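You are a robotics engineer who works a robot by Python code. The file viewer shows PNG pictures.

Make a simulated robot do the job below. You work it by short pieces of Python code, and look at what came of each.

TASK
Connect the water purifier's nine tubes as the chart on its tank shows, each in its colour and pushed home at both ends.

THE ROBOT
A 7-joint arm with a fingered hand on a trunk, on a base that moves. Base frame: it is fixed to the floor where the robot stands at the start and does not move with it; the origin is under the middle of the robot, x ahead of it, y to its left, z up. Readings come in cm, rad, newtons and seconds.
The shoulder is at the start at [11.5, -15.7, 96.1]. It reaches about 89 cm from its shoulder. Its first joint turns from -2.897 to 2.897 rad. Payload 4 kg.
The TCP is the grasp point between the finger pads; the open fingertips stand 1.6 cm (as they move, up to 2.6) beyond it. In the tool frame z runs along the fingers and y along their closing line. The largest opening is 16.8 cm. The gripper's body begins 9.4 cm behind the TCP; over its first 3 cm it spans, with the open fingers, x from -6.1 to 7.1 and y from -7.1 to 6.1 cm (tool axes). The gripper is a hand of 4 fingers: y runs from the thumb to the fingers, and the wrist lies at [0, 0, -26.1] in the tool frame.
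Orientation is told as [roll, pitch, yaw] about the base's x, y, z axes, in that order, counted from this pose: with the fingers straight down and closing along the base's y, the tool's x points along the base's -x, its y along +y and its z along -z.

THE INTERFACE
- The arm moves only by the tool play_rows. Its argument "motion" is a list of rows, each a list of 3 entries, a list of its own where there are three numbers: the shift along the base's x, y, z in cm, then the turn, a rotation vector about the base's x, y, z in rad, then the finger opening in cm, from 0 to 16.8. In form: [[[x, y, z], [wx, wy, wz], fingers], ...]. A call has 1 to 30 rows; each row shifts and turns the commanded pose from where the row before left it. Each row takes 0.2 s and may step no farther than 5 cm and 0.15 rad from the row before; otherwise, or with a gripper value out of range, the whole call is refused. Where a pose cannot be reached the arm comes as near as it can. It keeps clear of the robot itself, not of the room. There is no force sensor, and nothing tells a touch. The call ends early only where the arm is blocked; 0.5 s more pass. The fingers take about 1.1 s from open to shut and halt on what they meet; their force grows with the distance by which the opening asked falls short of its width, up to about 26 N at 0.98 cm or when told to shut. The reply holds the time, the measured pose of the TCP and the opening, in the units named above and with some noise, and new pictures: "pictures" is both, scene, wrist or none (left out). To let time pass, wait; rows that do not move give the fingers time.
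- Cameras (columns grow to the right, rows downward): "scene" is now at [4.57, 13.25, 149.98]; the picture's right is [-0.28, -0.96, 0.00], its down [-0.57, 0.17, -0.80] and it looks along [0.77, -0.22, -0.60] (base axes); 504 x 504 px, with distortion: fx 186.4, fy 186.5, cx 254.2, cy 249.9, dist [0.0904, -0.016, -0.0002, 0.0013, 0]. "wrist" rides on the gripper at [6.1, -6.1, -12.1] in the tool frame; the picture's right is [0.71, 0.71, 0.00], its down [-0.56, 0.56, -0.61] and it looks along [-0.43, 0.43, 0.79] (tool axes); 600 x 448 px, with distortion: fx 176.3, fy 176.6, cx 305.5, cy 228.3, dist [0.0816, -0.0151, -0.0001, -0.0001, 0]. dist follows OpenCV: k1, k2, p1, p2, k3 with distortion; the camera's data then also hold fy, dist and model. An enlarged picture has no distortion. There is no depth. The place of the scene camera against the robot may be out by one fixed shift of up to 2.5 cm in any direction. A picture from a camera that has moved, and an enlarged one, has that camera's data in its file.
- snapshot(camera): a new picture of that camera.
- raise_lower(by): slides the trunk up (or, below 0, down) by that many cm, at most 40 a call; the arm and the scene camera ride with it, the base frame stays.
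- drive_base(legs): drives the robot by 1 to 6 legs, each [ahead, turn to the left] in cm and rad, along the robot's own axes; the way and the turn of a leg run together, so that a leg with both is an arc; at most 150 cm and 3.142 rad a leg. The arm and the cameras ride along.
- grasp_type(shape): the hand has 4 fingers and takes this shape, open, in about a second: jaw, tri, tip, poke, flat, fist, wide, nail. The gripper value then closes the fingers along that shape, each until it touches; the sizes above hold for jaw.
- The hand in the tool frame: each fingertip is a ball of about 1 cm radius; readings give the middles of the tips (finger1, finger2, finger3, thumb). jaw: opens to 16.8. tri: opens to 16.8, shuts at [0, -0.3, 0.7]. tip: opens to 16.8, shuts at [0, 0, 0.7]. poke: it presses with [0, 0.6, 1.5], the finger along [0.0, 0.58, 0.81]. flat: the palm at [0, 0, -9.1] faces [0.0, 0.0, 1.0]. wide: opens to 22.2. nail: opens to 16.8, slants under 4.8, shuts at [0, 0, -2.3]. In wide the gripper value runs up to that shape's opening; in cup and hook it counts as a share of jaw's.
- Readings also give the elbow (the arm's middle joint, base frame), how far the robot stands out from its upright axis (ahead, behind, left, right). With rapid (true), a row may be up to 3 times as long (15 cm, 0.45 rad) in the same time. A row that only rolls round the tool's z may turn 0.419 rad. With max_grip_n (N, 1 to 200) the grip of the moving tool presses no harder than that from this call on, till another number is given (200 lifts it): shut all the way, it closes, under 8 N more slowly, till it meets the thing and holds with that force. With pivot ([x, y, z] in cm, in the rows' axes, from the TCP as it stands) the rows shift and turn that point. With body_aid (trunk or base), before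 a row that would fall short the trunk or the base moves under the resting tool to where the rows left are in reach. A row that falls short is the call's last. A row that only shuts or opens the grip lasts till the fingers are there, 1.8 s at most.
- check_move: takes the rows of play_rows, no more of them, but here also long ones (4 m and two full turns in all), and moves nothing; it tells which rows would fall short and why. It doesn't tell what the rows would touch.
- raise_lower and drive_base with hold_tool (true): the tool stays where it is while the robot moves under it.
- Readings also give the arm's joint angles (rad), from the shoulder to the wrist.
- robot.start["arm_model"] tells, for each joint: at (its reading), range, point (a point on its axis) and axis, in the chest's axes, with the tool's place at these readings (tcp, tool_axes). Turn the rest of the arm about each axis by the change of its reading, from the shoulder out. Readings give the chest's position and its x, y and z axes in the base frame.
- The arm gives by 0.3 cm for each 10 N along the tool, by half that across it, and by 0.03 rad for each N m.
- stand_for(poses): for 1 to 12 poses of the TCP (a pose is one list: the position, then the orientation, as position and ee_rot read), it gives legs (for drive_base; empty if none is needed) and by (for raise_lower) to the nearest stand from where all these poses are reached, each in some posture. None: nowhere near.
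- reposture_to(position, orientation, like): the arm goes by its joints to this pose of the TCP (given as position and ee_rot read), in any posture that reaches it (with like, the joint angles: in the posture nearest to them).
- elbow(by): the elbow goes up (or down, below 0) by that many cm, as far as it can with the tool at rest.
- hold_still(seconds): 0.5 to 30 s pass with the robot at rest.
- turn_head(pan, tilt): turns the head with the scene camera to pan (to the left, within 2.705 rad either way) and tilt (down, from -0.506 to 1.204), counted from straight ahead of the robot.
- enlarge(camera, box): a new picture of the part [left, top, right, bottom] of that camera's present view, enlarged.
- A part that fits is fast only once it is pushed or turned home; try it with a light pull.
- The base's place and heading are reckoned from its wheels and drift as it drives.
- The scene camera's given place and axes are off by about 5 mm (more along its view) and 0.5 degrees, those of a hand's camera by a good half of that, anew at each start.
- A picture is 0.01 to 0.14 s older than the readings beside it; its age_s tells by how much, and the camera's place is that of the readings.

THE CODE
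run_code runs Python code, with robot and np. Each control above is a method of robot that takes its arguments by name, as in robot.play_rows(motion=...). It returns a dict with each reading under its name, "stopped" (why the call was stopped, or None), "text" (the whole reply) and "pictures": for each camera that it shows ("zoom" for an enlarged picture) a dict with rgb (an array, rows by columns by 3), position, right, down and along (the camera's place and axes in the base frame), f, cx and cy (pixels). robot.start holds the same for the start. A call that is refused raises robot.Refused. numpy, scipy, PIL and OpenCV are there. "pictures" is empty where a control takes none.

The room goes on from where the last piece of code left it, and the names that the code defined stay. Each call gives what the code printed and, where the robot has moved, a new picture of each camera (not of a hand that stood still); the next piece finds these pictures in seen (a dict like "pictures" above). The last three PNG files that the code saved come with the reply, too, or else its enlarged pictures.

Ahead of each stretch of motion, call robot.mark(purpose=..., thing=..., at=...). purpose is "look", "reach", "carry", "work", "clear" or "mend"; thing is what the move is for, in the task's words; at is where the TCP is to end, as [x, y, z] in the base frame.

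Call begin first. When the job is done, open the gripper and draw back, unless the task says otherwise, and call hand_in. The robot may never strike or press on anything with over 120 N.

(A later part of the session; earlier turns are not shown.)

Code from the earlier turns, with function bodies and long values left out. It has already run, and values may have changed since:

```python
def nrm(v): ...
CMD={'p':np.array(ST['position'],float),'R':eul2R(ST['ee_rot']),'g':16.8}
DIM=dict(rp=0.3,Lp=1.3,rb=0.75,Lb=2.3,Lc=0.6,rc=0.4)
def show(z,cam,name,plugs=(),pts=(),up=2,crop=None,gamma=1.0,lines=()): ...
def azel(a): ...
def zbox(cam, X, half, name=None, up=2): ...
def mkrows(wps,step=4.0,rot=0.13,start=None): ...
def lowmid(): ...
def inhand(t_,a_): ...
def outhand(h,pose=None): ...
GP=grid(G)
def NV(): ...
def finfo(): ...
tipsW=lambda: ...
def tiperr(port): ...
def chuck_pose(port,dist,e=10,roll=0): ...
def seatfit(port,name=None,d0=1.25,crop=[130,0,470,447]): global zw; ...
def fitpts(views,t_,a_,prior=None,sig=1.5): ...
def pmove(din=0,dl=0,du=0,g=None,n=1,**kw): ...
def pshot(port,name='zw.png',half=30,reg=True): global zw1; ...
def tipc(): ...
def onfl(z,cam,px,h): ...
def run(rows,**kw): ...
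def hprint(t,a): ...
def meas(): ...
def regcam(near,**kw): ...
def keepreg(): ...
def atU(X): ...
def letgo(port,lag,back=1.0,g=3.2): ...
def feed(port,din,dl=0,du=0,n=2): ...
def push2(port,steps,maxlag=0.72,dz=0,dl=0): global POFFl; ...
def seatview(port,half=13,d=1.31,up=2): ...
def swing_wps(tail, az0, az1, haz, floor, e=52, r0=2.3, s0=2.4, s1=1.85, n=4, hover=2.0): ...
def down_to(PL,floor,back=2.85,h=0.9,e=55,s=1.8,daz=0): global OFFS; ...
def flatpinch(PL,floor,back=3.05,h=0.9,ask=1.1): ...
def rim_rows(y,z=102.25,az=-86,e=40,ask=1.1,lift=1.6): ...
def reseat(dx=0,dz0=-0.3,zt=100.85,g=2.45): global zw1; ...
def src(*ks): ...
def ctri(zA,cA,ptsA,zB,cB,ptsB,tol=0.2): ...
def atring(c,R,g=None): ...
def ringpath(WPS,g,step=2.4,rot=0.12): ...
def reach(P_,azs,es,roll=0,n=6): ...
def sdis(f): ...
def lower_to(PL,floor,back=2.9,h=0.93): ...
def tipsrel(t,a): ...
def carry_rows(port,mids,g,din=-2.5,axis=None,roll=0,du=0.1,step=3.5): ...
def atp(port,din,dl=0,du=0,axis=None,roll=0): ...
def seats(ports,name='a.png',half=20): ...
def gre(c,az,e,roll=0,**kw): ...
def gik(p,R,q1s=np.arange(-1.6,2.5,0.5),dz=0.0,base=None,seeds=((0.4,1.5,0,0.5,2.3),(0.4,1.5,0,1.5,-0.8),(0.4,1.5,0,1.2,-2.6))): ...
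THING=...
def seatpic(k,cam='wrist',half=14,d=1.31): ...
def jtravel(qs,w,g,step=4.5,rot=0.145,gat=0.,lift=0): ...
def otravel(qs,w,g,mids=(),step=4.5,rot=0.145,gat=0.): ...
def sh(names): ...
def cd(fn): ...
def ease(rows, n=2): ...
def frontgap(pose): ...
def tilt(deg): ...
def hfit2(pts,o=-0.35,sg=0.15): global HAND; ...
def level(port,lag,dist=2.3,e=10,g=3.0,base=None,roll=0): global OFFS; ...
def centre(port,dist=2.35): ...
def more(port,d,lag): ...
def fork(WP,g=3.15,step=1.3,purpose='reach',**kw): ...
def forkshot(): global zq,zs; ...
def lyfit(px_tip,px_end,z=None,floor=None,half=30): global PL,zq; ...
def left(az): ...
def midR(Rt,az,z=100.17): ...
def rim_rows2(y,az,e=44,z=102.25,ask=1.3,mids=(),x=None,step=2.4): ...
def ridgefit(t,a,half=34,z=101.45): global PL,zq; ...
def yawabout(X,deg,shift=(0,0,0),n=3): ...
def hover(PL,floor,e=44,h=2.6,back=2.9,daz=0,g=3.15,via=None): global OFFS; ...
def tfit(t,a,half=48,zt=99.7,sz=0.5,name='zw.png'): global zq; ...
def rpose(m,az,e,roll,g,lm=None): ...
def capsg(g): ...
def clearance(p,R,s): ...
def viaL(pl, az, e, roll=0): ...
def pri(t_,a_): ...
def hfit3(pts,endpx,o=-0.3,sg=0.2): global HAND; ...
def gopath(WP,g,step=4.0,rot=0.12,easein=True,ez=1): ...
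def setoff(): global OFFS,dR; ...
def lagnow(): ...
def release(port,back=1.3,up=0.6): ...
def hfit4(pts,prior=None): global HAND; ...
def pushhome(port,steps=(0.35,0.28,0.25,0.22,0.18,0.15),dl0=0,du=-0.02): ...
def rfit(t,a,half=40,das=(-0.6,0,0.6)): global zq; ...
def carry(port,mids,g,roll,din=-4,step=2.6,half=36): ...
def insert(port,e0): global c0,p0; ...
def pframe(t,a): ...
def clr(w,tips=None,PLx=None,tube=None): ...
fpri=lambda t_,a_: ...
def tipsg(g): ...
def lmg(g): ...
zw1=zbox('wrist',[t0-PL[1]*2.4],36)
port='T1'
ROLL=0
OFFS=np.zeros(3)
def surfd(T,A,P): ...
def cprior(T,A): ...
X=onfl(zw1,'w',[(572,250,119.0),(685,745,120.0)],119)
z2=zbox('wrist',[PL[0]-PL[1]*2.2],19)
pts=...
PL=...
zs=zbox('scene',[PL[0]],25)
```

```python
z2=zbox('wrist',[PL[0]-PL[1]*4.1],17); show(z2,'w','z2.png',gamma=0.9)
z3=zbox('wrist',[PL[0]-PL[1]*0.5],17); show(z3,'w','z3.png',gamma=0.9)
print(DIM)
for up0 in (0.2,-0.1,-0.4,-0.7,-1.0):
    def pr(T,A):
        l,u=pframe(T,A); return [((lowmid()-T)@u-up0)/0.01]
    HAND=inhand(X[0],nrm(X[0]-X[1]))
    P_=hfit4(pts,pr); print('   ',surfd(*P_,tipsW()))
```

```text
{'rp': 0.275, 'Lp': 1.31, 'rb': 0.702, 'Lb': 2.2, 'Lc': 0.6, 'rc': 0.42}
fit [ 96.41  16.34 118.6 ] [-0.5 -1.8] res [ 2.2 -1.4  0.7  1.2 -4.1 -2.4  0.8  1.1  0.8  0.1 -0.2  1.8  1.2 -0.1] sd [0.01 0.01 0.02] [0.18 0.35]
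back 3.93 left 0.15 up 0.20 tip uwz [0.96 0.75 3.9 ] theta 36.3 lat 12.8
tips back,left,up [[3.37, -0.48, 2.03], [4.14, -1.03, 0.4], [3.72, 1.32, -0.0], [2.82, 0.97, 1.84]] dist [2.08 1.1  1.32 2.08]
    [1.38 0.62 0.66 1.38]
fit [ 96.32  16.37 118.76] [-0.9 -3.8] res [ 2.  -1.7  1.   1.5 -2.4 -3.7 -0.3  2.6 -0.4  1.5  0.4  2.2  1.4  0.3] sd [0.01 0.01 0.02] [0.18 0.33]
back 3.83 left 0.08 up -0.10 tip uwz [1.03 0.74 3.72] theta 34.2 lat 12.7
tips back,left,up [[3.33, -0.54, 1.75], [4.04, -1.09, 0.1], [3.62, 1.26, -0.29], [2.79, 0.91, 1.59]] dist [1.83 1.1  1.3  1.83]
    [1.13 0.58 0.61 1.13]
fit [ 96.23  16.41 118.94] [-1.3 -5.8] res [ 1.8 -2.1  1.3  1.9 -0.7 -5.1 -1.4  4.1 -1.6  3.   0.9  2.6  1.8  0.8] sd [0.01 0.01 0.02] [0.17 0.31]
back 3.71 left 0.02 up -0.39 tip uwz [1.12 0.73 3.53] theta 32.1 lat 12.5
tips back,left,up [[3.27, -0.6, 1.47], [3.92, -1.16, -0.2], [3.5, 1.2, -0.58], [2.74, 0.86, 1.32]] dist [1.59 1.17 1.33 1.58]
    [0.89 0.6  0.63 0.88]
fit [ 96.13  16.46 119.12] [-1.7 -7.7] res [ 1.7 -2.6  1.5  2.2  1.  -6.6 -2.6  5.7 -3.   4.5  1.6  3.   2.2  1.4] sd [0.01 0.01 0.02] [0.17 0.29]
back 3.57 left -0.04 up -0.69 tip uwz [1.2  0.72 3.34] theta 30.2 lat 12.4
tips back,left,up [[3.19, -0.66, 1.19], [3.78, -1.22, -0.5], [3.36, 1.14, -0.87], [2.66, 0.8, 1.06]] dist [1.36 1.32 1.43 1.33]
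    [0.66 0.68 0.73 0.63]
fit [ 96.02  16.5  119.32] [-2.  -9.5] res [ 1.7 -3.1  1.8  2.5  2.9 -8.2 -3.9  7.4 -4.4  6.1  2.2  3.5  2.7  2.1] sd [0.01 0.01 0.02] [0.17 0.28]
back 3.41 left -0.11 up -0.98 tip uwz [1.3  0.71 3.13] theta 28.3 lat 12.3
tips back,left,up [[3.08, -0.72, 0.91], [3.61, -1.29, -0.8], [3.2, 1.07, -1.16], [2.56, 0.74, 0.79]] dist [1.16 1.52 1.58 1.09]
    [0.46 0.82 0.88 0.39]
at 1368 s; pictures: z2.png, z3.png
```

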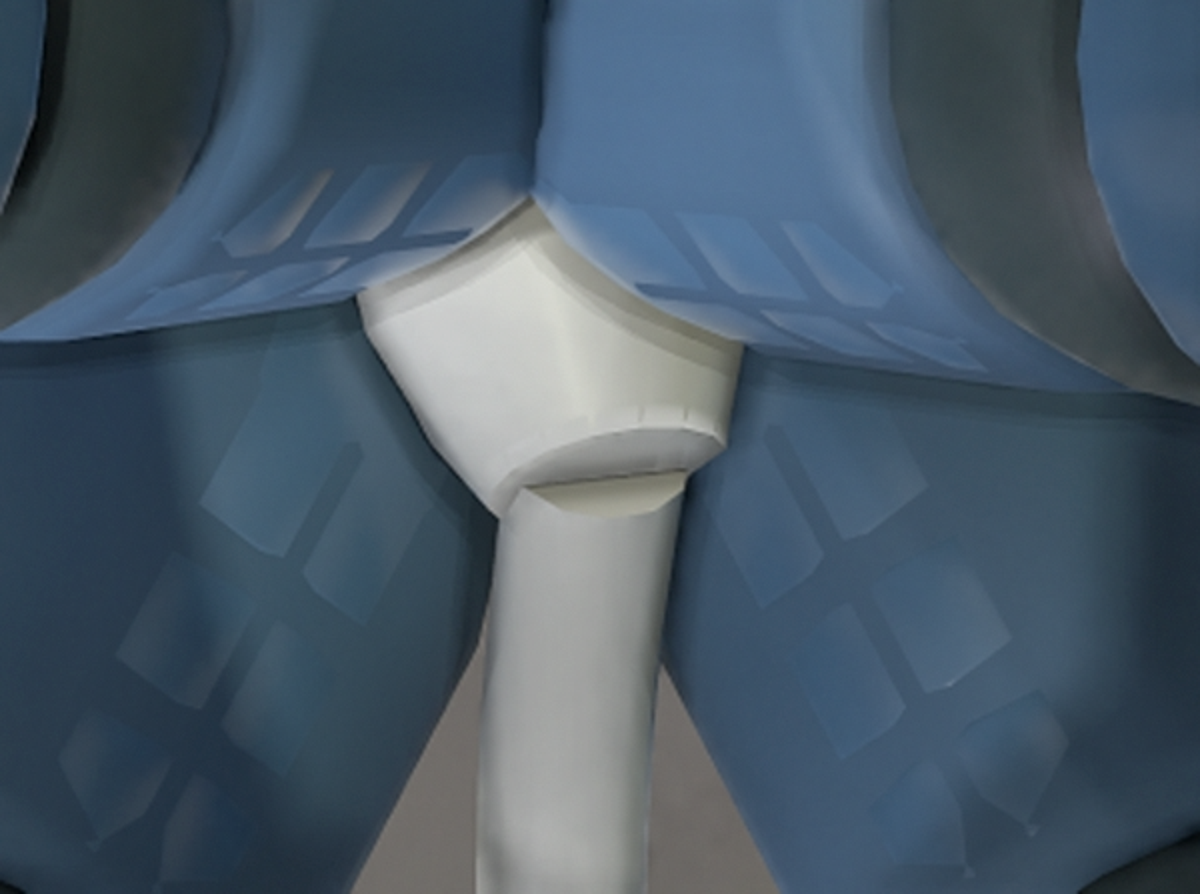

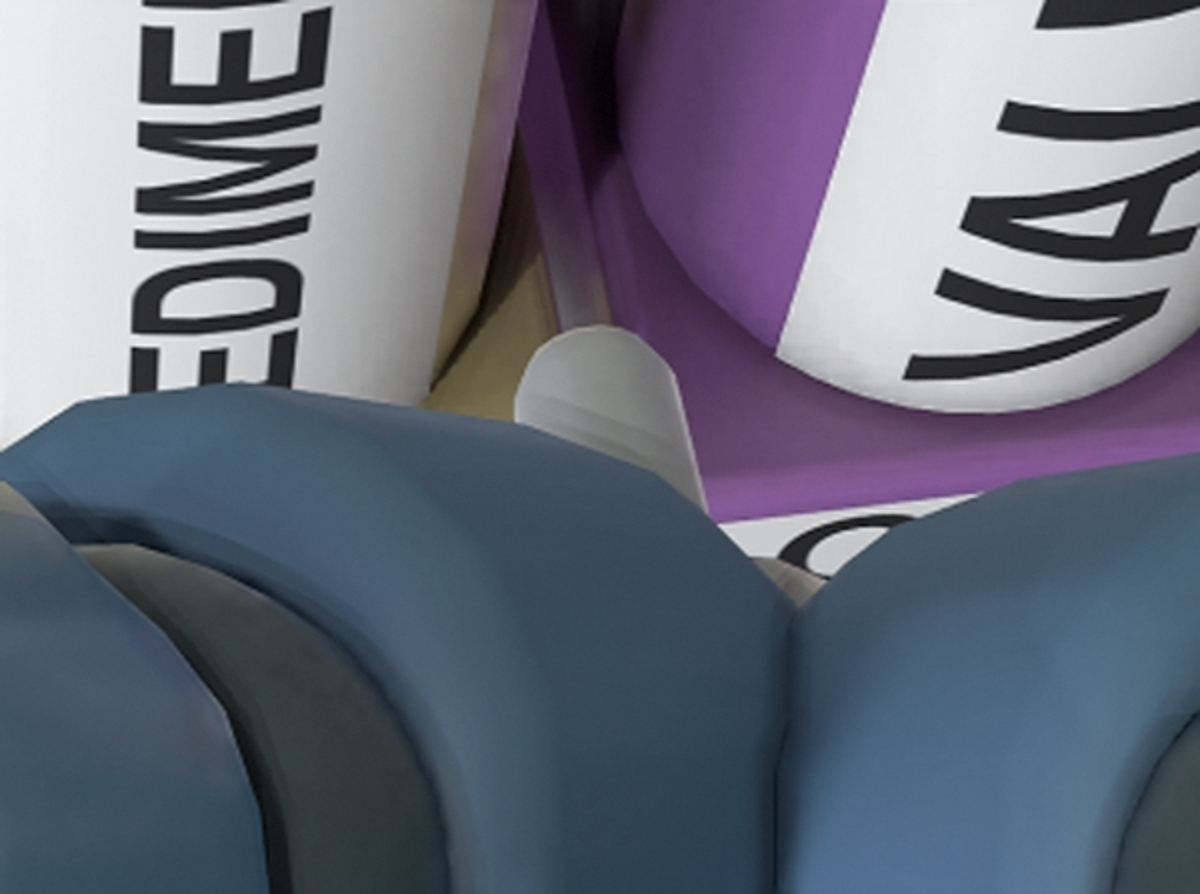

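```python
def pr(T,A):
    l,u=pframe(T,A); return [((lowmid()-T)@u+0.3)/0.01]
HAND=inhand(X[0],nrm(X[0]-X[1])); PL=hfit4(pts,pr)
for f in (insert,feed,pushhome,tiperr,lagnow,setoff,pshot,release,pmove): print('##'); cd(f)
```

```text
fit [ 96.26  16.4  118.88] [-1.2 -5.1] res [ 1.9 -2.   1.2  1.7 -1.3 -4.7 -1.   3.6 -1.2  2.5  0.7  2.4  1.6  0.7] sd [0.01 0.01 0.02] [0.17 0.31]
back 3.75 left 0.04 up -0.29 tip uwz [1.09 0.73 3.6 ] theta 32.8 lat 12.6
tips back,left,up [[3.3, -0.58, 1.56], [3.96, -1.14, -0.1], [3.55, 1.22, -0.49], [2.76, 0.87, 1.41]] dist [1.67 1.14 1.31 1.66]
##
insert: meas call0 0 [] .copy call0 ->p0; CMD 'p' [] .copy call0 ->c0; robot .mark 'work' THING CMD 'p' [] NV call0 1.31 e0 0 [] - * + .tolist call0 ('purpose', 'thing', 'at') call3 ; feed port -0.1 e0 0 [] - e0 1 [] unary_negative e0 2 [] unary_negative 0.01 - call4 ->e_; feed port 0.4 np .clip e_ 1 [] 0.5 * -0.05 0.05 call3 unary_negative np .clip e_ 2 [] 0.5 * -0.05 0.05 call3 unary_negative 0.01 - call4 ->e_; lagnow call0 0.25 bool(<) pop_jump_if_false38 feed port 0.42 0 -0.03 call4 ->e_; lagnow call0 0.3 bool(<) pop_jump_if_false10 e_ 0 [] 0.5 bool(>) pop_jump_if_false1 return_const18 pshot port 28 False ('half', 'reg') call3 ; return_const20
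##
feed: step port, din dl, du n ('n',) call5 ->e_; print '   cmd %.2f adv %.2f' CMD 'p' [] c0 - NV call0 @ meas call0 0 [] p0 - NV call0 @ tuple2 % call1 ; e_ return_value
##
pushhome: None ->prev; False ->clicked; enumerate steps call1 get_iter for_iter84 unpack_sequence2 ->k, d; feed port, d k 0 bool(==) pop_jump_if_false2 dl0 jump_forward1 0 du 1 ('n',) call5 ->e_; clicked to_bool pop_jump_if_false2 ; jump_forward54 prev pop_jump_if_none26 e_ 0 [] prev - d 0.05 + bool(>) pop_jump_if_false11 e_ 0 [] 1.2 bool(>) pop_jump_if_false2 True ->clicked; e_ 0 [] ->prev; lagnow call0 0.85 bool(>) pop_jump_if_true2 jump_backward84 ; jump_forward2 end_for ; pshot port 28 False ('half', 'reg') call3 ; finfo call0 ; return_const0
##
tiperr: outhand HAND call1 unpack_sequence2 ->tH, aH; tH GP port [] - ->d; NV call0 ->n; np .array n 1 [] unary_negative n 0 [] 0 list3 call1 ->ey; np .array d, n @ d, ey @ d 2 [] list3 call1 return_value
##
lagnow: CMD 'p' [] c0 - NV call0 @ meas call0 0 [] p0 - NV call0 @ - return_value
##
setoff: meas call0 unpack_sequence2 ->p, R; p CMD 'p' [] - ->OFFS; R CMD 'R' [] .T @ ->dR; return_const0
##
pshot: reg to_bool pop_jump_if_false11 regcam port call1 ; outhand HAND call1 unpack_sequence2 ->tH, aH; zbox 'wrist' tH, aH 1.6 * - list1 half call3 ->zw1; show zw1 'w' name, tH aH tuple2 list1 GP port [] list1 0.55 ('pts', 'gamma') call6 ; tiperr port call1 ->e; print 'tip-port' e call2 ; e return_value
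##
release: lagnow call0 ->lag; robot .mark 'clear' THING CMD 'p' [] NV call0 lag, back + * - 0 0 up list3 + .tolist call0 ('purpose', 'thing', 'at') call3 ; pmove lag unary_negative 0.05 + 0 0.2 1 True ('n', 'quiet') call5 ; run Z 3.4 list1 + list1 True ('quiet',) call2 ; pmove back unary_negative 0 up 2 True ('n', 'quiet') call5 ; regcam port call1 ; seatfit port 'zw.png' 1.3 None ('d0', 'crop') call4 ->d; USED .add port call1 ; d return_value
##
pmove: NV call0 din * EY call0 dl * + np .array 0 0 du list3 call1 + n / ->d; play d .tolist call0 list0 (0, 0, 0) list_extend1 g pop_jump_if_not_none9 CMD 'g' [] jump_forward1 g list3 list1 n * tuple1 map0 kw dict_merge1 call1 return_value
at 1368 s; pictures: none, as the robot has not moved
```

```python
setoff()
w=atp(port,-0.6,0,0.03,tilt(1),ROLL); frontgap(w)
robot.mark(purpose='carry',thing=THING,at=w[0].tolist())
run(ease(mkrows([(w[0],w[1],0.7,1.0)],rot=0.08),1),max_grip_n=14); finfo()
pshot(port,half=28)
```

```text
[(2.3, 120.5), (2.71, 121.7), (2.84, 120.7), (2.87, 121.7), (3.06, 118.6)] cam gap 9.9 133.5
t 1369.0 stop None cmd [ 95.84  17.37 120.19] read-cmd [-0.16 -0.25 -0.01] g 1.51 q [-0.46 -0.08  0.55  1.08  0.86  0.48  2.25]
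   err [-0.05 -0.21 -0.15] [ 0.  0. -0.]
g 1.51 tips(u,w,z): cam side [ 0.68 -0.75  0.24] [0.82 0.79 0.39] far side [-1.08 -1.22  0.69] [-1.21  1.2   0.63] z world [120.61 118.94 118.54 120.45]
reg ['T1', 'B0'] [ 0.07 -0.11  0.05] sd [0.04 0.02 0.06] rms 0.55
tip-port [-0.53 -0.01 -0.01]
at 1369 s; pictures: scene, wrist, zw.png
```

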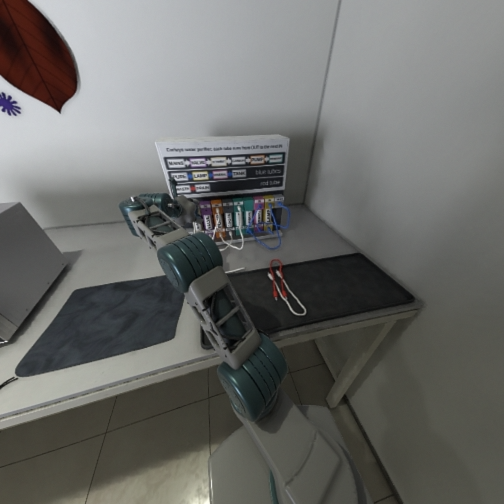

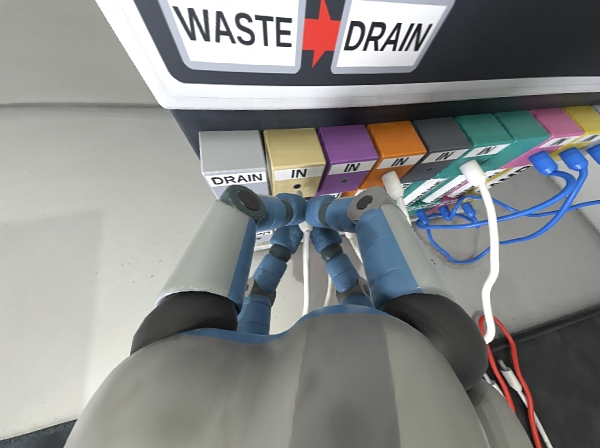

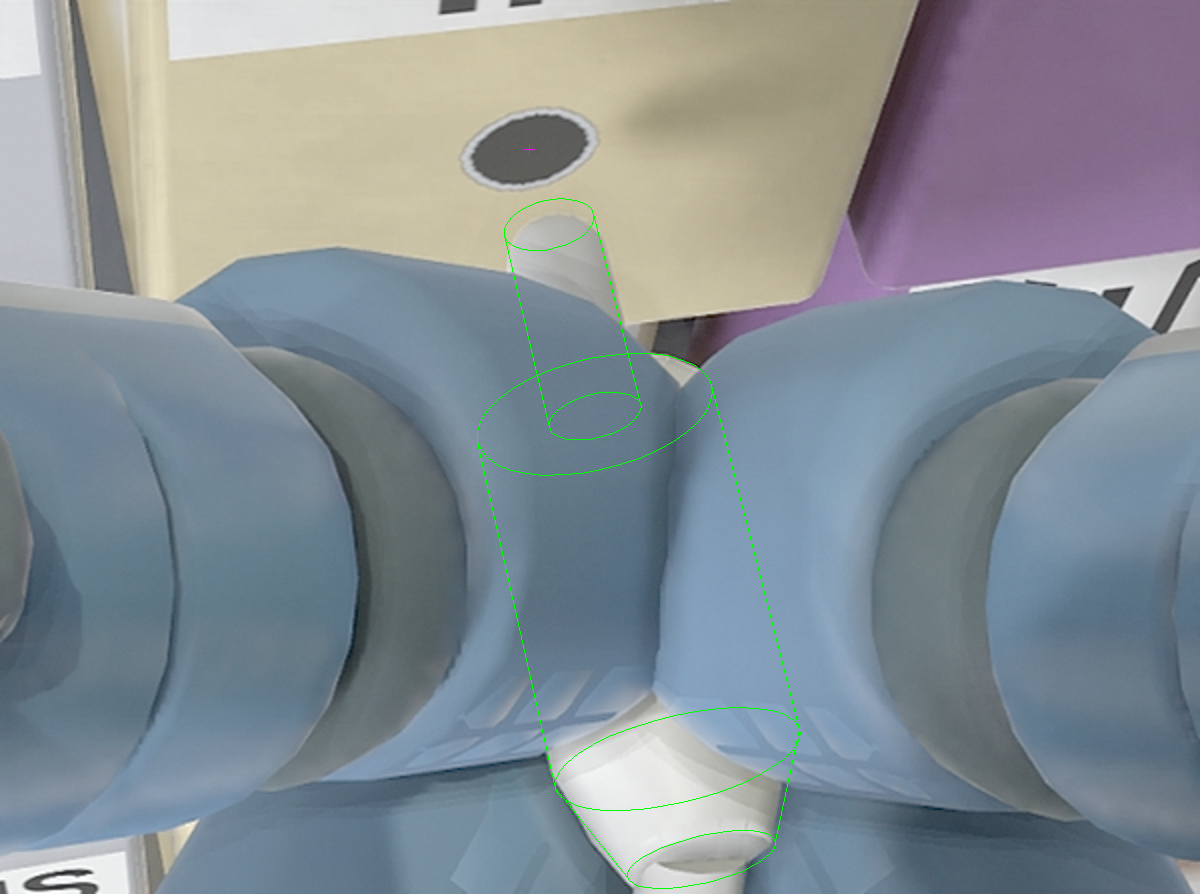

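```python
if insert(port,tiperr(port)): pushhome(port,du=-0.035)
```

```text
tip [-0.06 -0.07  0.09] lag [ 0.07 -0.39  0.01] g 1.51
   cmd 0.43 adv 0.48
tip [ 0.27 -0.05  0.05] lag [-0.01 -0.4   0.03] g 1.51
   cmd 0.83 adv 0.81
tip [ 0.58  0.05 -0.01] lag [-0.1  -0.3   0.01] g 1.59
   cmd 1.25 adv 1.12
tip [ 0.67  0.05 -0.03] lag [-0.37 -0.28  0.03] g 1.55
   cmd 1.60 adv 1.21
tip [0.8  0.03 0.15] lag [-0.51 -0.28  0.23] g 1.55
   cmd 1.88 adv 1.34
tip [0.89 0.02 0.01] lag [-0.67 -0.3   0.13] g 1.55
   cmd 2.13 adv 1.43
tip [ 0.93  0.05 -0.04] lag [-0.85 -0.25  0.13] g 1.55
   cmd 2.35 adv 1.47
tip-port [ 0.93  0.05 -0.04]
g 1.55 tips(u,w,z): cam side [ 0.63 -0.67  0.32] [0.78 0.72 0.42] far side [-1.08 -1.22  0.69] [-1.21  1.2   0.63] z world [120.57 119.   118.59 120.45]
at 1374 s; pictures: scene, wrist, zw.png
```

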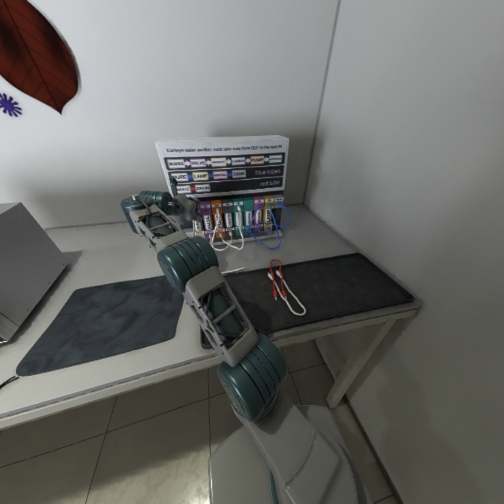

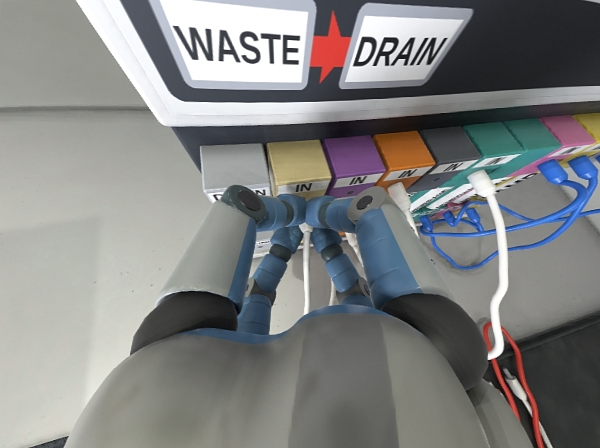

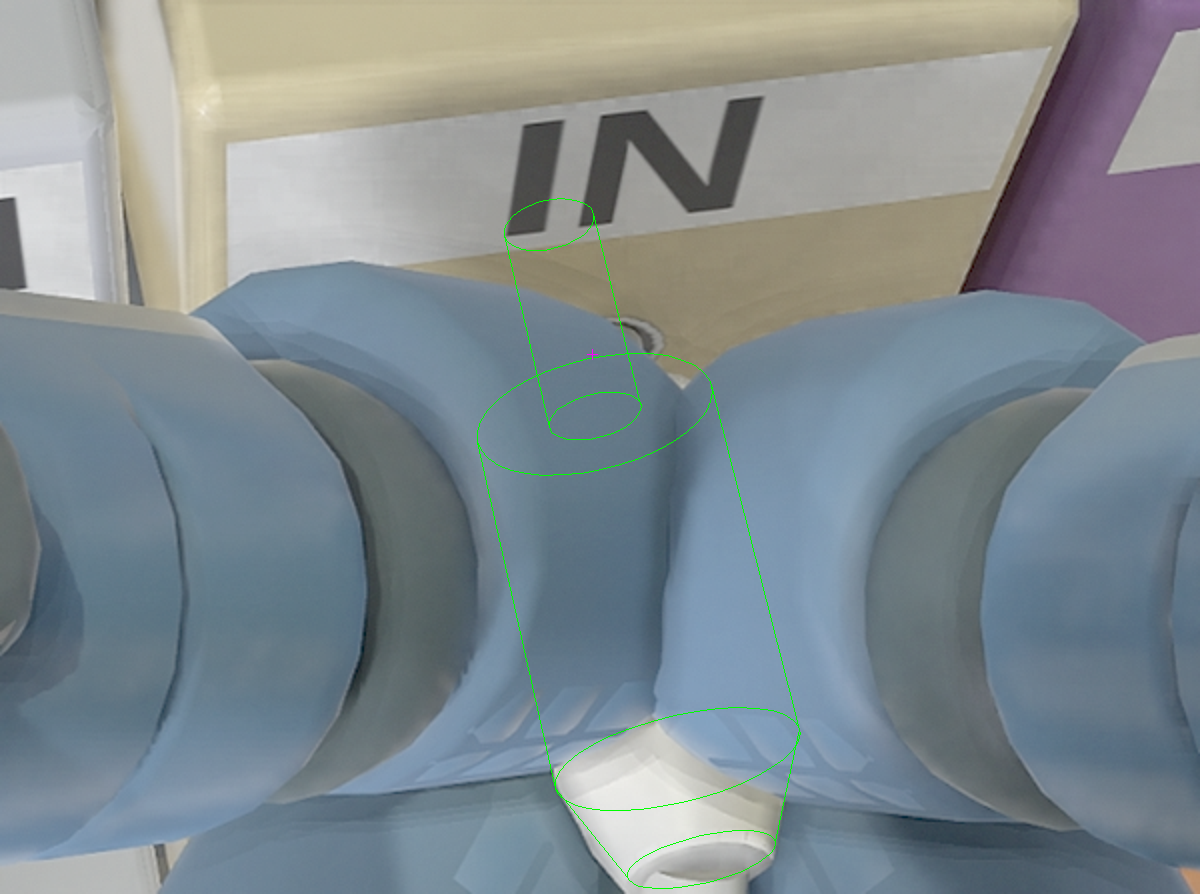

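```python
e_=feed(port,0.18,0,-0.03,n=1)
if e_[0]<1.2: e_=feed(port,0.14,0,-0.03,n=1)
pshot(port,half=28,reg=False); finfo()
```

```text
tip [ 0.95  0.06 -0.04] lag [-1.02 -0.23  0.16] g 1.56
   cmd 2.53 adv 1.49
tip [ 1.01  0.04 -0.09] lag [-1.09 -0.26  0.15] g 1.59
   cmd 2.67 adv 1.56
tip-port [ 1.01  0.04 -0.09]
g 1.59 tips(u,w,z): cam side [ 0.63 -0.67  0.32] [0.81 0.8  0.27] far side [-1.08 -1.22  0.69] [-1.21  1.2   0.63] z world [120.52 118.95 118.55 120.51]
at 1374 s; pictures: scene, wrist, zw.png
```

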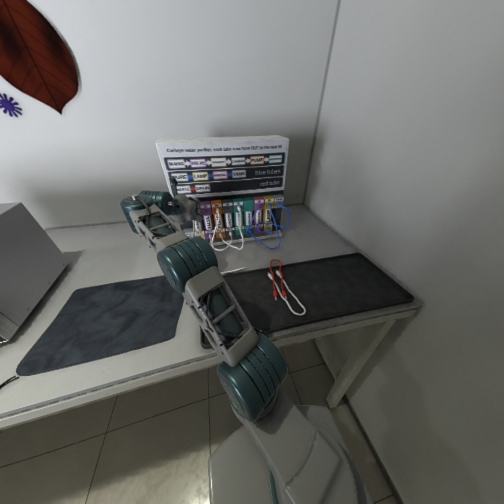

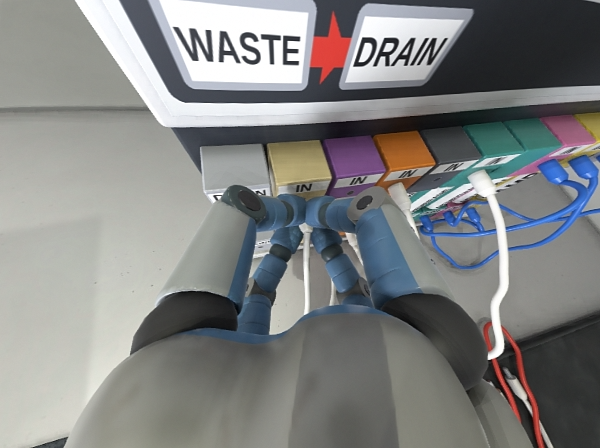

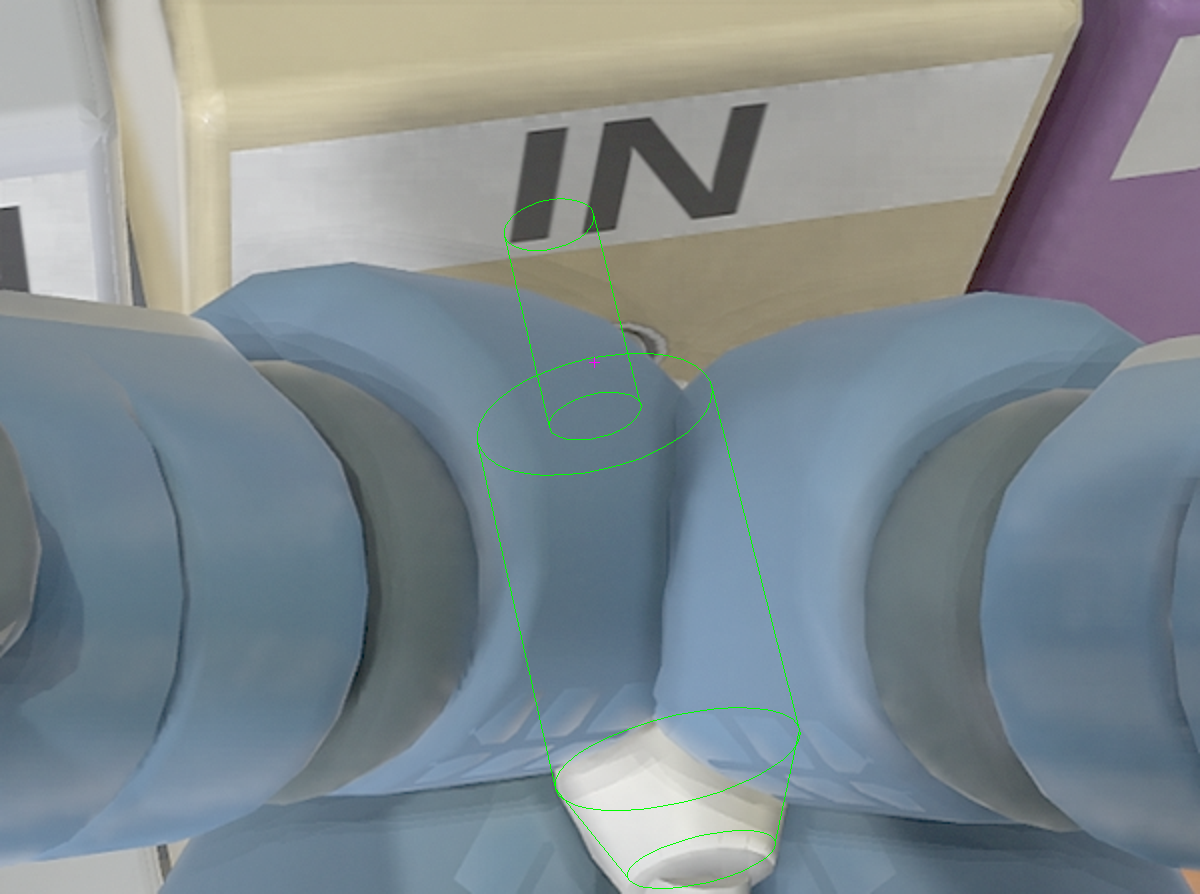

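```python
tH,aH=outhand(HAND)
zw1=zbox('wrist',[tH-aH*2.7],28); show(zw1,'w','zw.png',gamma=0.9,pts=[GP[port]])
cd(level); cd(centre); cd(push2); cd(more); cd(letgo); cd(seatfit); cd(regcam)
```

```text
level: chuck_pose port, dist e, roll ('e', 'roll') call4 unpack_sequence2 ->pc_, Rc_; robot .mark 'reach' THING pc_ .tolist call0 ('purpose', 'thing', 'at') call3 ; pmove lag unary_negative 0 0 1 True ('n', 'quiet') call5 ; run list0 (0, 0, 0) list_extend1 list0 (0, 0, 0) list_extend1 g list3 list1 14 True ('max_grip_n', 'quiet') call3 ; keepreg call0 ; base pop_jump_if_not_none23 meas call0 0 [] CMD 'p' [] - jump_forward20 np .array base call1 ->OFFS; meas call0 1 [] CMD 'R' [] .T @ ->dR_; dR_ .T Rc_ @ ->Rc; CMD 'p' [] CMD 'R' [] None None slice2 2 tuple2 [] 0.65 * + ->c0_, pc_; Rc_ None None slice2 2 tuple2 [] 0.65 * + OFFS - ->c1; max 3 int np .ceil Rot .from_matrix Rc CMD 'R' [] .T @ call1 .magnitude call0 0.13 / call1 call1 call2 ->n; list0 ->wps; range 1 n 1 + call2 get_iter for_iter82 ->k; rslerp CMD 'R' [] Rc, k n / call3 ->R_; wps .append c0_, c1 c0_ - min 1 1.5 k * n / call2 * + R_ None None slice2 2 tuple2 [] 0.65 * - R_ g tuple3 call1 ; jump_backward84 end_for ; run mkrows wps 0.14 ('rot',) call2 call1 ; regcam port call1 ; print 'ring' tipc call0 GP port [] - .round 2 call1 call2 ; seatfit port 'zw.png' 0.85 None ('d0', 'crop') call4 return_value
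centre: tipc call0 GP port [] - ->d; np .array dist unary_negative d NV call0 @ - d unary_negative EY call0 @ d 2 [] unary_negative list3 call1 ->m; np .abs m call1 .max call0 0.09 bool(>) pop_jump_if_false23 pmove m 1 True ('n', 'quiet') const_key_map2 call1 ; keepreg call0 ; return_const0 return_const0
push2: poff robot .snapshot 'wrist' ('camera',) call1 'pictures' [] 'wrist' [] 'position' [] call1 .copy call0 ->POFFl; robot .mark 'work' THING CMD 'p' [] NV call0 0.6 * + .tolist call0 ('purpose', 'thing', 'at') call3 ; run list0 (0, 0, 0) list_extend1 list0 (0, 0, 0) list_extend1 0.0 list3 list1 200 True ('max_grip_n', 'quiet') call3 ; keepreg call0 ; meas call0 0 [] ->p0; CMD 'p' [] .copy call0 ->c0; print 'ring' tipc call0 GP port [] - .round 2 call1 'g' ST 'gripper_width' [] call4 ; enumerate steps call1 get_iter for_iter176 unpack_sequence2 ->k, d; pmove d, k 0 bool(==) pop_jump_if_false2 dl jump_forward1 0 k 0 bool(==) pop_jump_if_false2 dz jump_forward1 0 d 0.45 bool(>) pop_jump_if_false2 2 jump_forward1 1 True ('n', 'quiet') call5 ; keepreg call0 ; meas call0 0 [] p0 - NV call0 @ ->a_; CMD 'p' [] c0 - NV call0 @ ->c; print 'cmd %.2f adv %.2f lag %.2f' c, a_ c, a_ - tuple3 % 'ring' tipc call0 GP port [] - .round 2 call1 'g' ST 'gripper_width' [] call5 ; c, a_ - maxlag bool(>) pop_jump_if_true2 jump_backward173 ; c, a_ - return_value end_for ; c a_ - return_value
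more: meas call0 0 [] ->p_; pmove d 0 0 1 True ('n', 'quiet') call5 ; keepreg call0 ; meas call0 0 [] p_ - NV call0 @ ->a_; print 'adv %.2f lag %.2f' a_, lag d + a_ - tuple2 % call1 ; lag, d + a_ - return_value
letgo: robot .mark 'clear' THING CMD 'p' [] NV call0 lag, back + * - .tolist call0 ('purpose', 'thing', 'at') call3 ; pmove lag unary_negative 0.05 + 0 0 1 True ('n', 'quiet') call5 ; run list0 (0, 0, 0) list_extend1 list0 (0, 0, 0) list_extend1 g list3 list1 True ('quiet',) call2 ; pmove back unary_negative 0 0.1 1 True ('n', 'quiet') call5 ; regcam port call1 ; seatfit port 'zw.png' 1.3 None ('d0', 'crop') call4 return_value
seatfit: zbox 'wrist' GP port [] NV call0 4 * - GP port [] list2 28 call3 ->zw; fitplug zw 'w' caps_now 0.15 call1 tuple3 list1 list1 portplug port d0 call2 list_extend1 call6 port tuple1 <fn> make_function set_function_attribute8 (0.2, 0.1, 0.07) False ('prior', 'rngs', 'verbose') const_key_map3 call1 unpack_sequence2 ->tp, ap; tp GP port [] - NV call0 @ ->d; print port 'depth' round d 2 call2 'gap' round 1.31 d - 2 call2 call5 ; name to_bool pop_jump_if_false29 show zw 'w' name, tp ap tuple2 list1 GP port [] list1 0.6 crop ('pts', 'gamma', 'crop') call7 ; d return_value
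   <lambda>: np .r_ np .cross t_ GP port [] - a_ call2 0.01 / a_ NV call0 - 0.01 / tuple2 [] return_value
regcam: robot .snapshot 'wrist' ('camera',) call1 'pictures' [] 'wrist' [] ->s; list POFF call1 get_iter for_iter86 ->k; np .linalg .norm np .array k call1 s 'position' [] - call1 0.15 bool(<) pop_jump_if_true2 jump_backward65 POFF .pop k call1 ; jump_backward88 end_for ; _regcam near tuple1 map0 kw dict_merge1 call1 return_value
at 1374 s; pictures: zw.png
```

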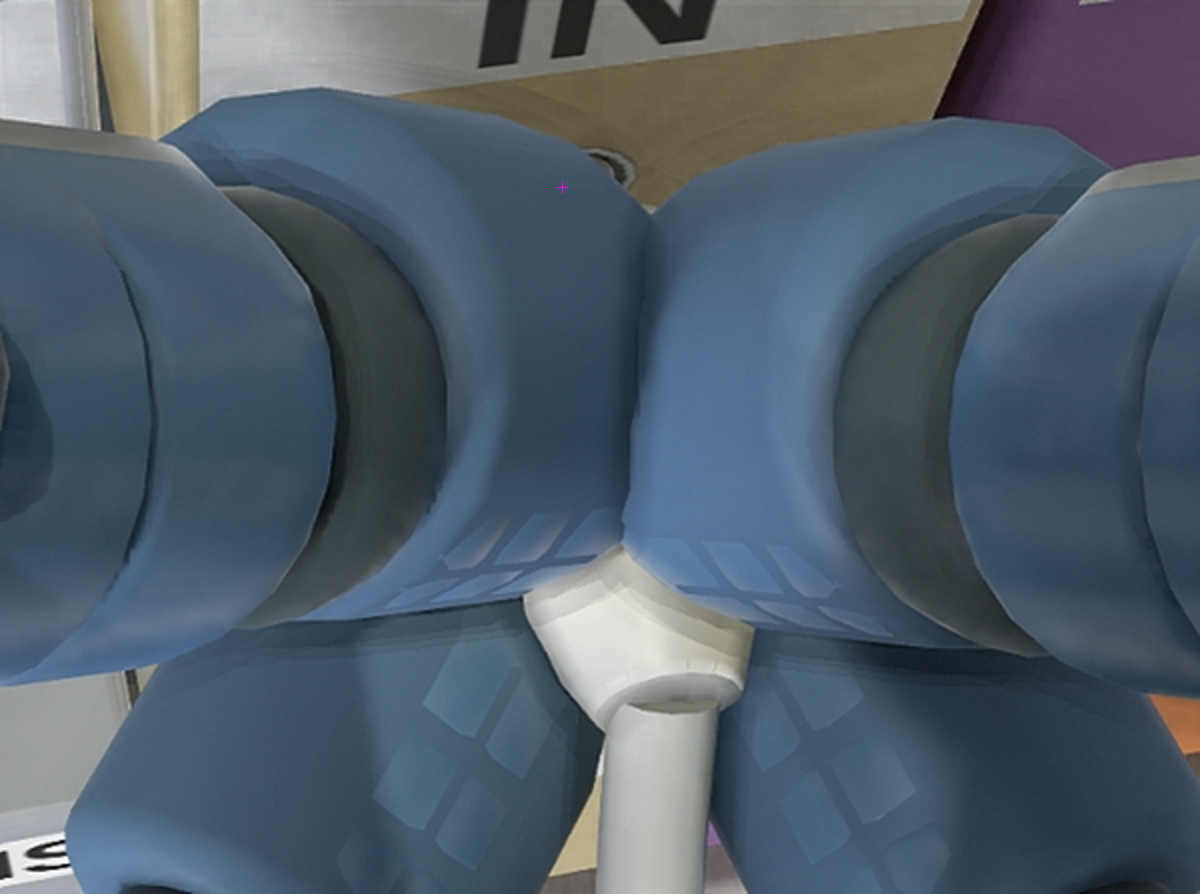

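```python
pts2=[('front',(651,206)),('side',(524,600)),('cone',(540,640)),('cone',(565,683)),('cone',(590,716)),('cone',(751,632)),('cone',(746,675)),('end',(685,674)),('end',(640,686)),('end',(725,678)),('end',(742,692))]
for sd in (0.02,):
    def pr(T,A): return list(np.cross(T-GP[port],A)/sd)
    t1,a1=fitpts([(zw1,'w',pts2)],tH,aH,prior=pr)
    print('depth',(t1-GP[port])@NV(),'axis vs normal',np.degrees(azel(a1))-np.degrees(azel(NV()))); hprint(t1,a1); tipsrel(t1,a1); print(surfd(t1,a1,tipsW()))
show(zw1,'w','zw.png',[(t1,a1)],gamma=0.9,pts=[GP[port]])
```

```text
fit [100.99  16.57 119.11] [-4.6  0.9] res [ 4.9 -3.6 -4.1  0.1  0.3  4.3  0.4 -1.8 -0.1  0.7  1.1 -0.2 -3.   0.6] sd [0.02 0.02 0.02] [0.37 0.68]
depth 0.9049030995574207 axis vs normal [-2.46  0.85]
back 3.65 left 0.02 up -0.31 tip uwz [1.07 0.61 3.51] theta 33.1 lat 10.8
tips back,left,up [[3.1, -0.52, 1.46], [3.82, -1.16, -0.1], [3.48, 1.2, -0.51], [2.77, 0.93, 1.44]] dist [1.54 1.17 1.3  1.71]
[0.84 0.55 0.61 1.01]
at 1374 s; pictures: zw.png
```

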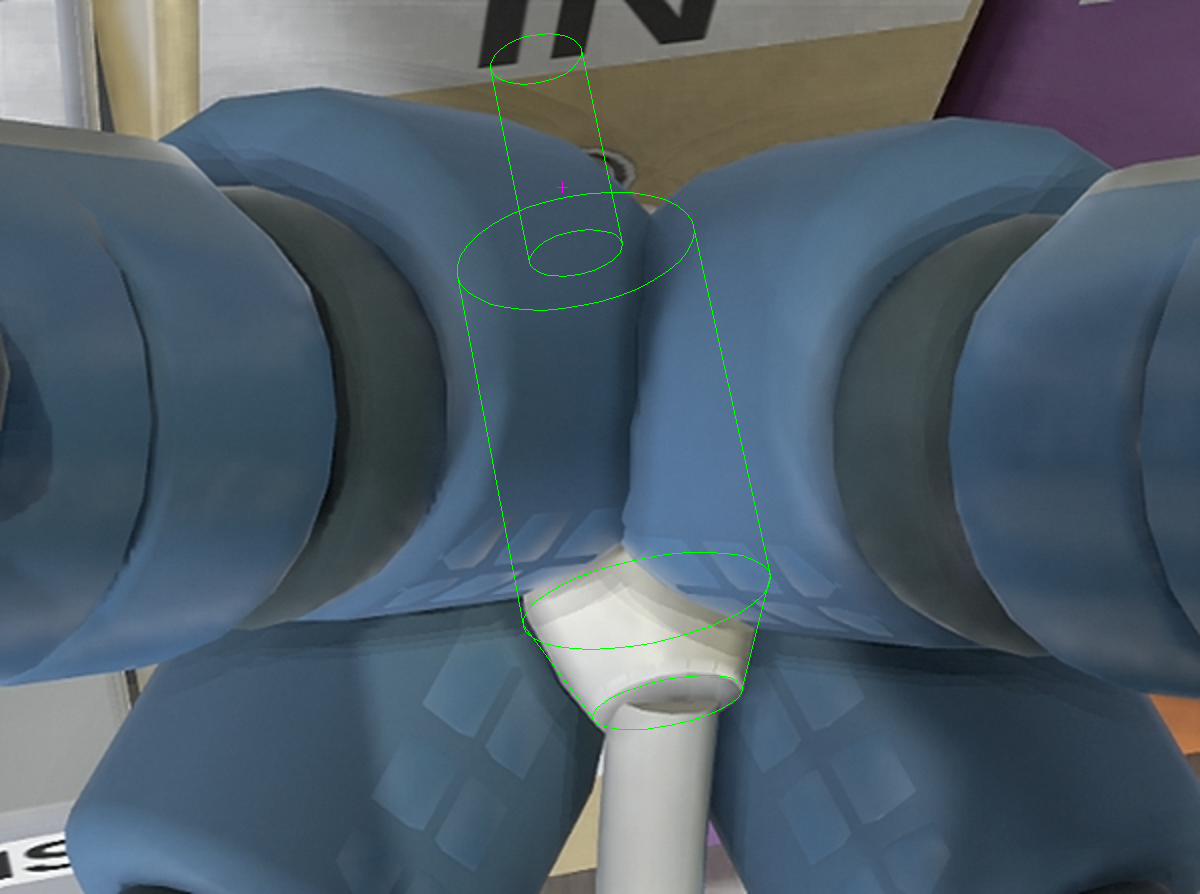

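```python
e_=feed(port,0.0,-0.13,-0.05,n=1)
if e_[0]<1.25: e_=feed(port,0.14,-0.02,-0.03,n=1)
pshot(port,half=28,reg=False); finfo()
```

```text
tip [ 1.03  0.03 -0.09] lag [-1.06 -0.14  0.2 ] g 1.59
   cmd 2.67 adv 1.58
tip [1.02 0.04 0.08] lag [-1.22 -0.1   0.4 ] g 1.6
   cmd 2.81 adv 1.56
tip-port [1.02 0.04 0.08]
g 1.6 tips(u,w,z): cam side [ 0.63 -0.67  0.32] [0.81 0.8  0.27] far side [-1.08 -1.22  0.69] [-1.21  1.2   0.63] z world [120.69 119.12 118.72 120.67]
at 1375 s; pictures: scene, wrist, zw.png
```

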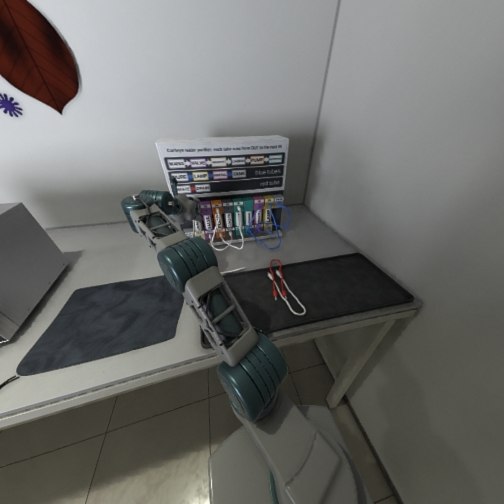

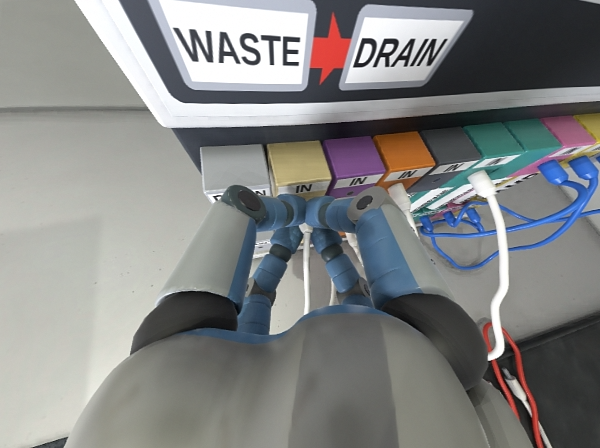

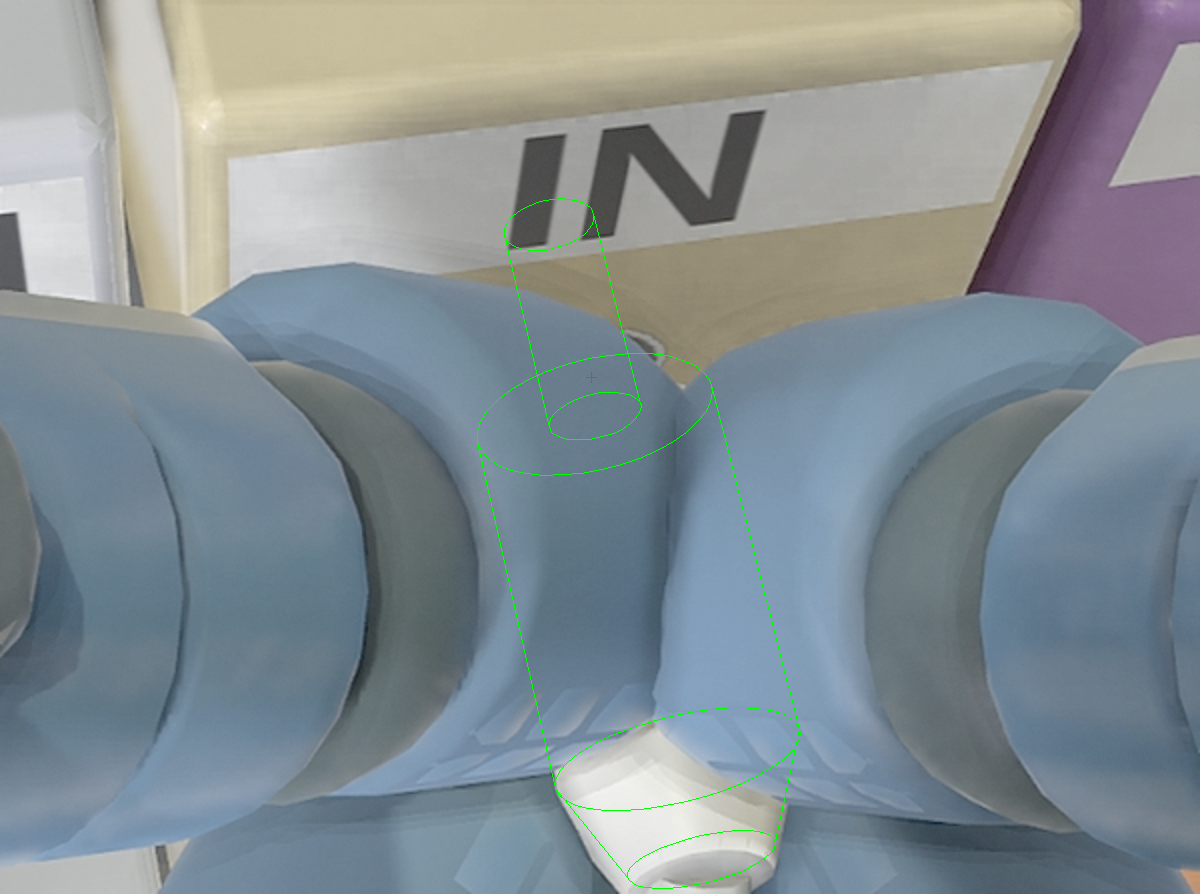

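```python
for dl,du in ((0.13,-0.1),(0.0,-0.12),(0.13,0.06),(0.0,0.18),(-0.1,0.14)):
    e_=feed(port,0.0,dl,du,n=1)
    if e_[0]>1.22: break
pshot(port,half=28,reg=False); finfo()
```

```text
tip [ 1.16  0.01 -0.17] lag [-1.08 -0.26  0.25] g 1.6
   cmd 2.81 adv 1.71
tip [ 1.16  0.02 -0.19] lag [-1.08 -0.25  0.35] g 1.6
   cmd 2.81 adv 1.70
tip [ 1.16  0.02 -0.18] lag [-1.08 -0.39  0.31] g 1.6
   cmd 2.81 adv 1.71
tip [ 1.19  0.02 -0.02] lag [-1.05 -0.38  0.29] g 1.6
   cmd 2.81 adv 1.74
tip [1.19 0.02 0.  ] lag [-1.05 -0.28  0.17] g 1.6
   cmd 2.81 adv 1.74
tip-port [1.19 0.02 0.  ]
g 1.6 tips(u,w,z): cam side [ 0.64 -0.66  0.27] [0.81 0.8  0.27] far side [-1.25 -1.15  0.62] [-1.21  1.2   0.63] z world [120.66 118.94 118.65 120.6 ]
at 1378 s; pictures: scene, wrist, zw.png
```

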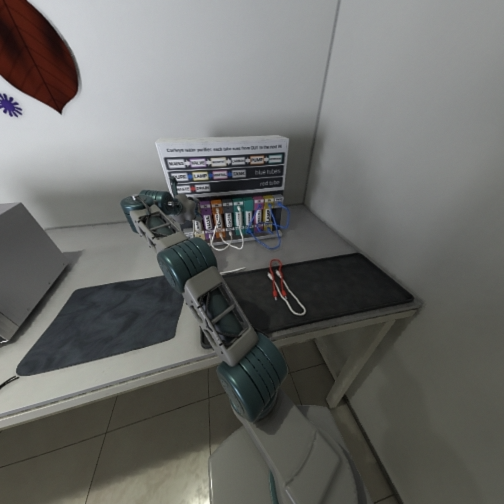

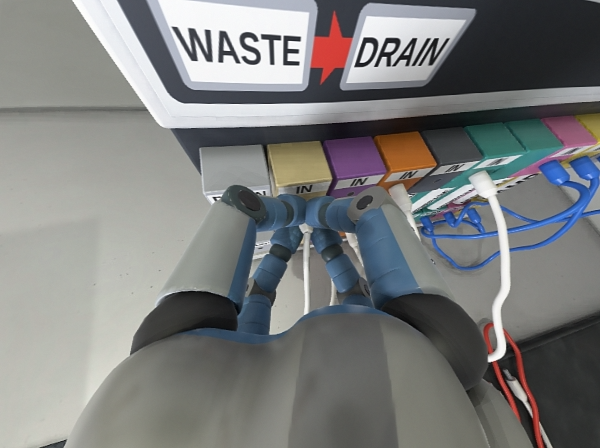

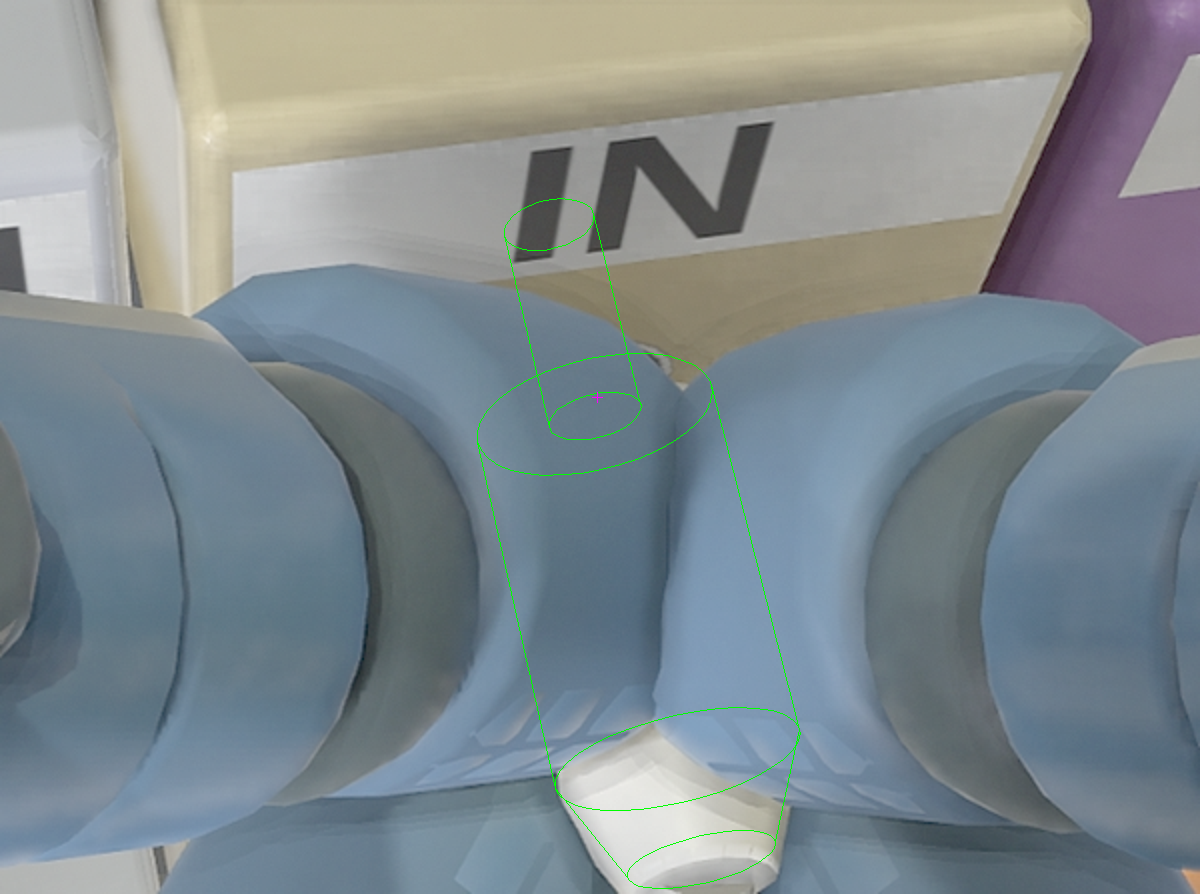

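```python
cd(chuck_pose); cd(tipc); cd(keepreg); cd(frontgap)
print(lagnow(),OFFS)
regcam(port)
frontgap((meas()[0]-OFFS,CMD['R'],0.7))
```

```text
chuck_pose: toolR np .degrees G 3 [] call1 e 'top' roll call4 ->R; GP port [] NV call0 dist * - R None None slice2 2 tuple2 [] 0.65 * - R tuple2 return_value
tipc: tipsW call0 .mean 0 call1 return_value
keepreg: robot .snapshot 'wrist' ('camera',) call1 'pictures' [] 'wrist' [] ->s; POFFl .copy call0 POFF tuple np .round s 'position' [] 3 call2 call1 ->; return_const0
frontgap: pose 0 [] OFFS + pose 1 [] ->R_, p_; handcaps ST 'fingertips' [] p_, R_ 0.0 call4 ->c; list0 ->o; c get_iter for_iter104 unpack_sequence3 ->A, B; ->r_; A, B tuple2 get_iter for_iter91 ->X, o; .append round float X GP port [] - unary_negative NV call0 @ r_ - call1 2 call2 round float X 2 [] call1 1 call2 tuple2 call1 ; jump_backward93 end_for ; jump_backward106 end_for ; p_, R_ np .array list0 (6.1, -6.1, -12.1) list_extend1 call1 @ + ->cam; print sorted set o call1 call1 None 5 binary_slice 'cam gap' cam GP port [] - unary_negative NV call0 @ .round 1 call1 cam 2 [] .round 1 call1 call4 ; return_const0
1.0745409246515192 [-0.04 -0.33 -0.05]
reg ['B0'] [-0.04  0.   -0.01] sd [0.04 0.03 0.1 ] rms 0.19
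[(0.59, 120.6), (0.97, 121.8), (1.01, 120.7), (1.13, 121.8), (1.25, 118.6)] cam gap 8.1 133.6
at 1378 s; pictures: 8079_zoom.png, 8081_zoom.png
```

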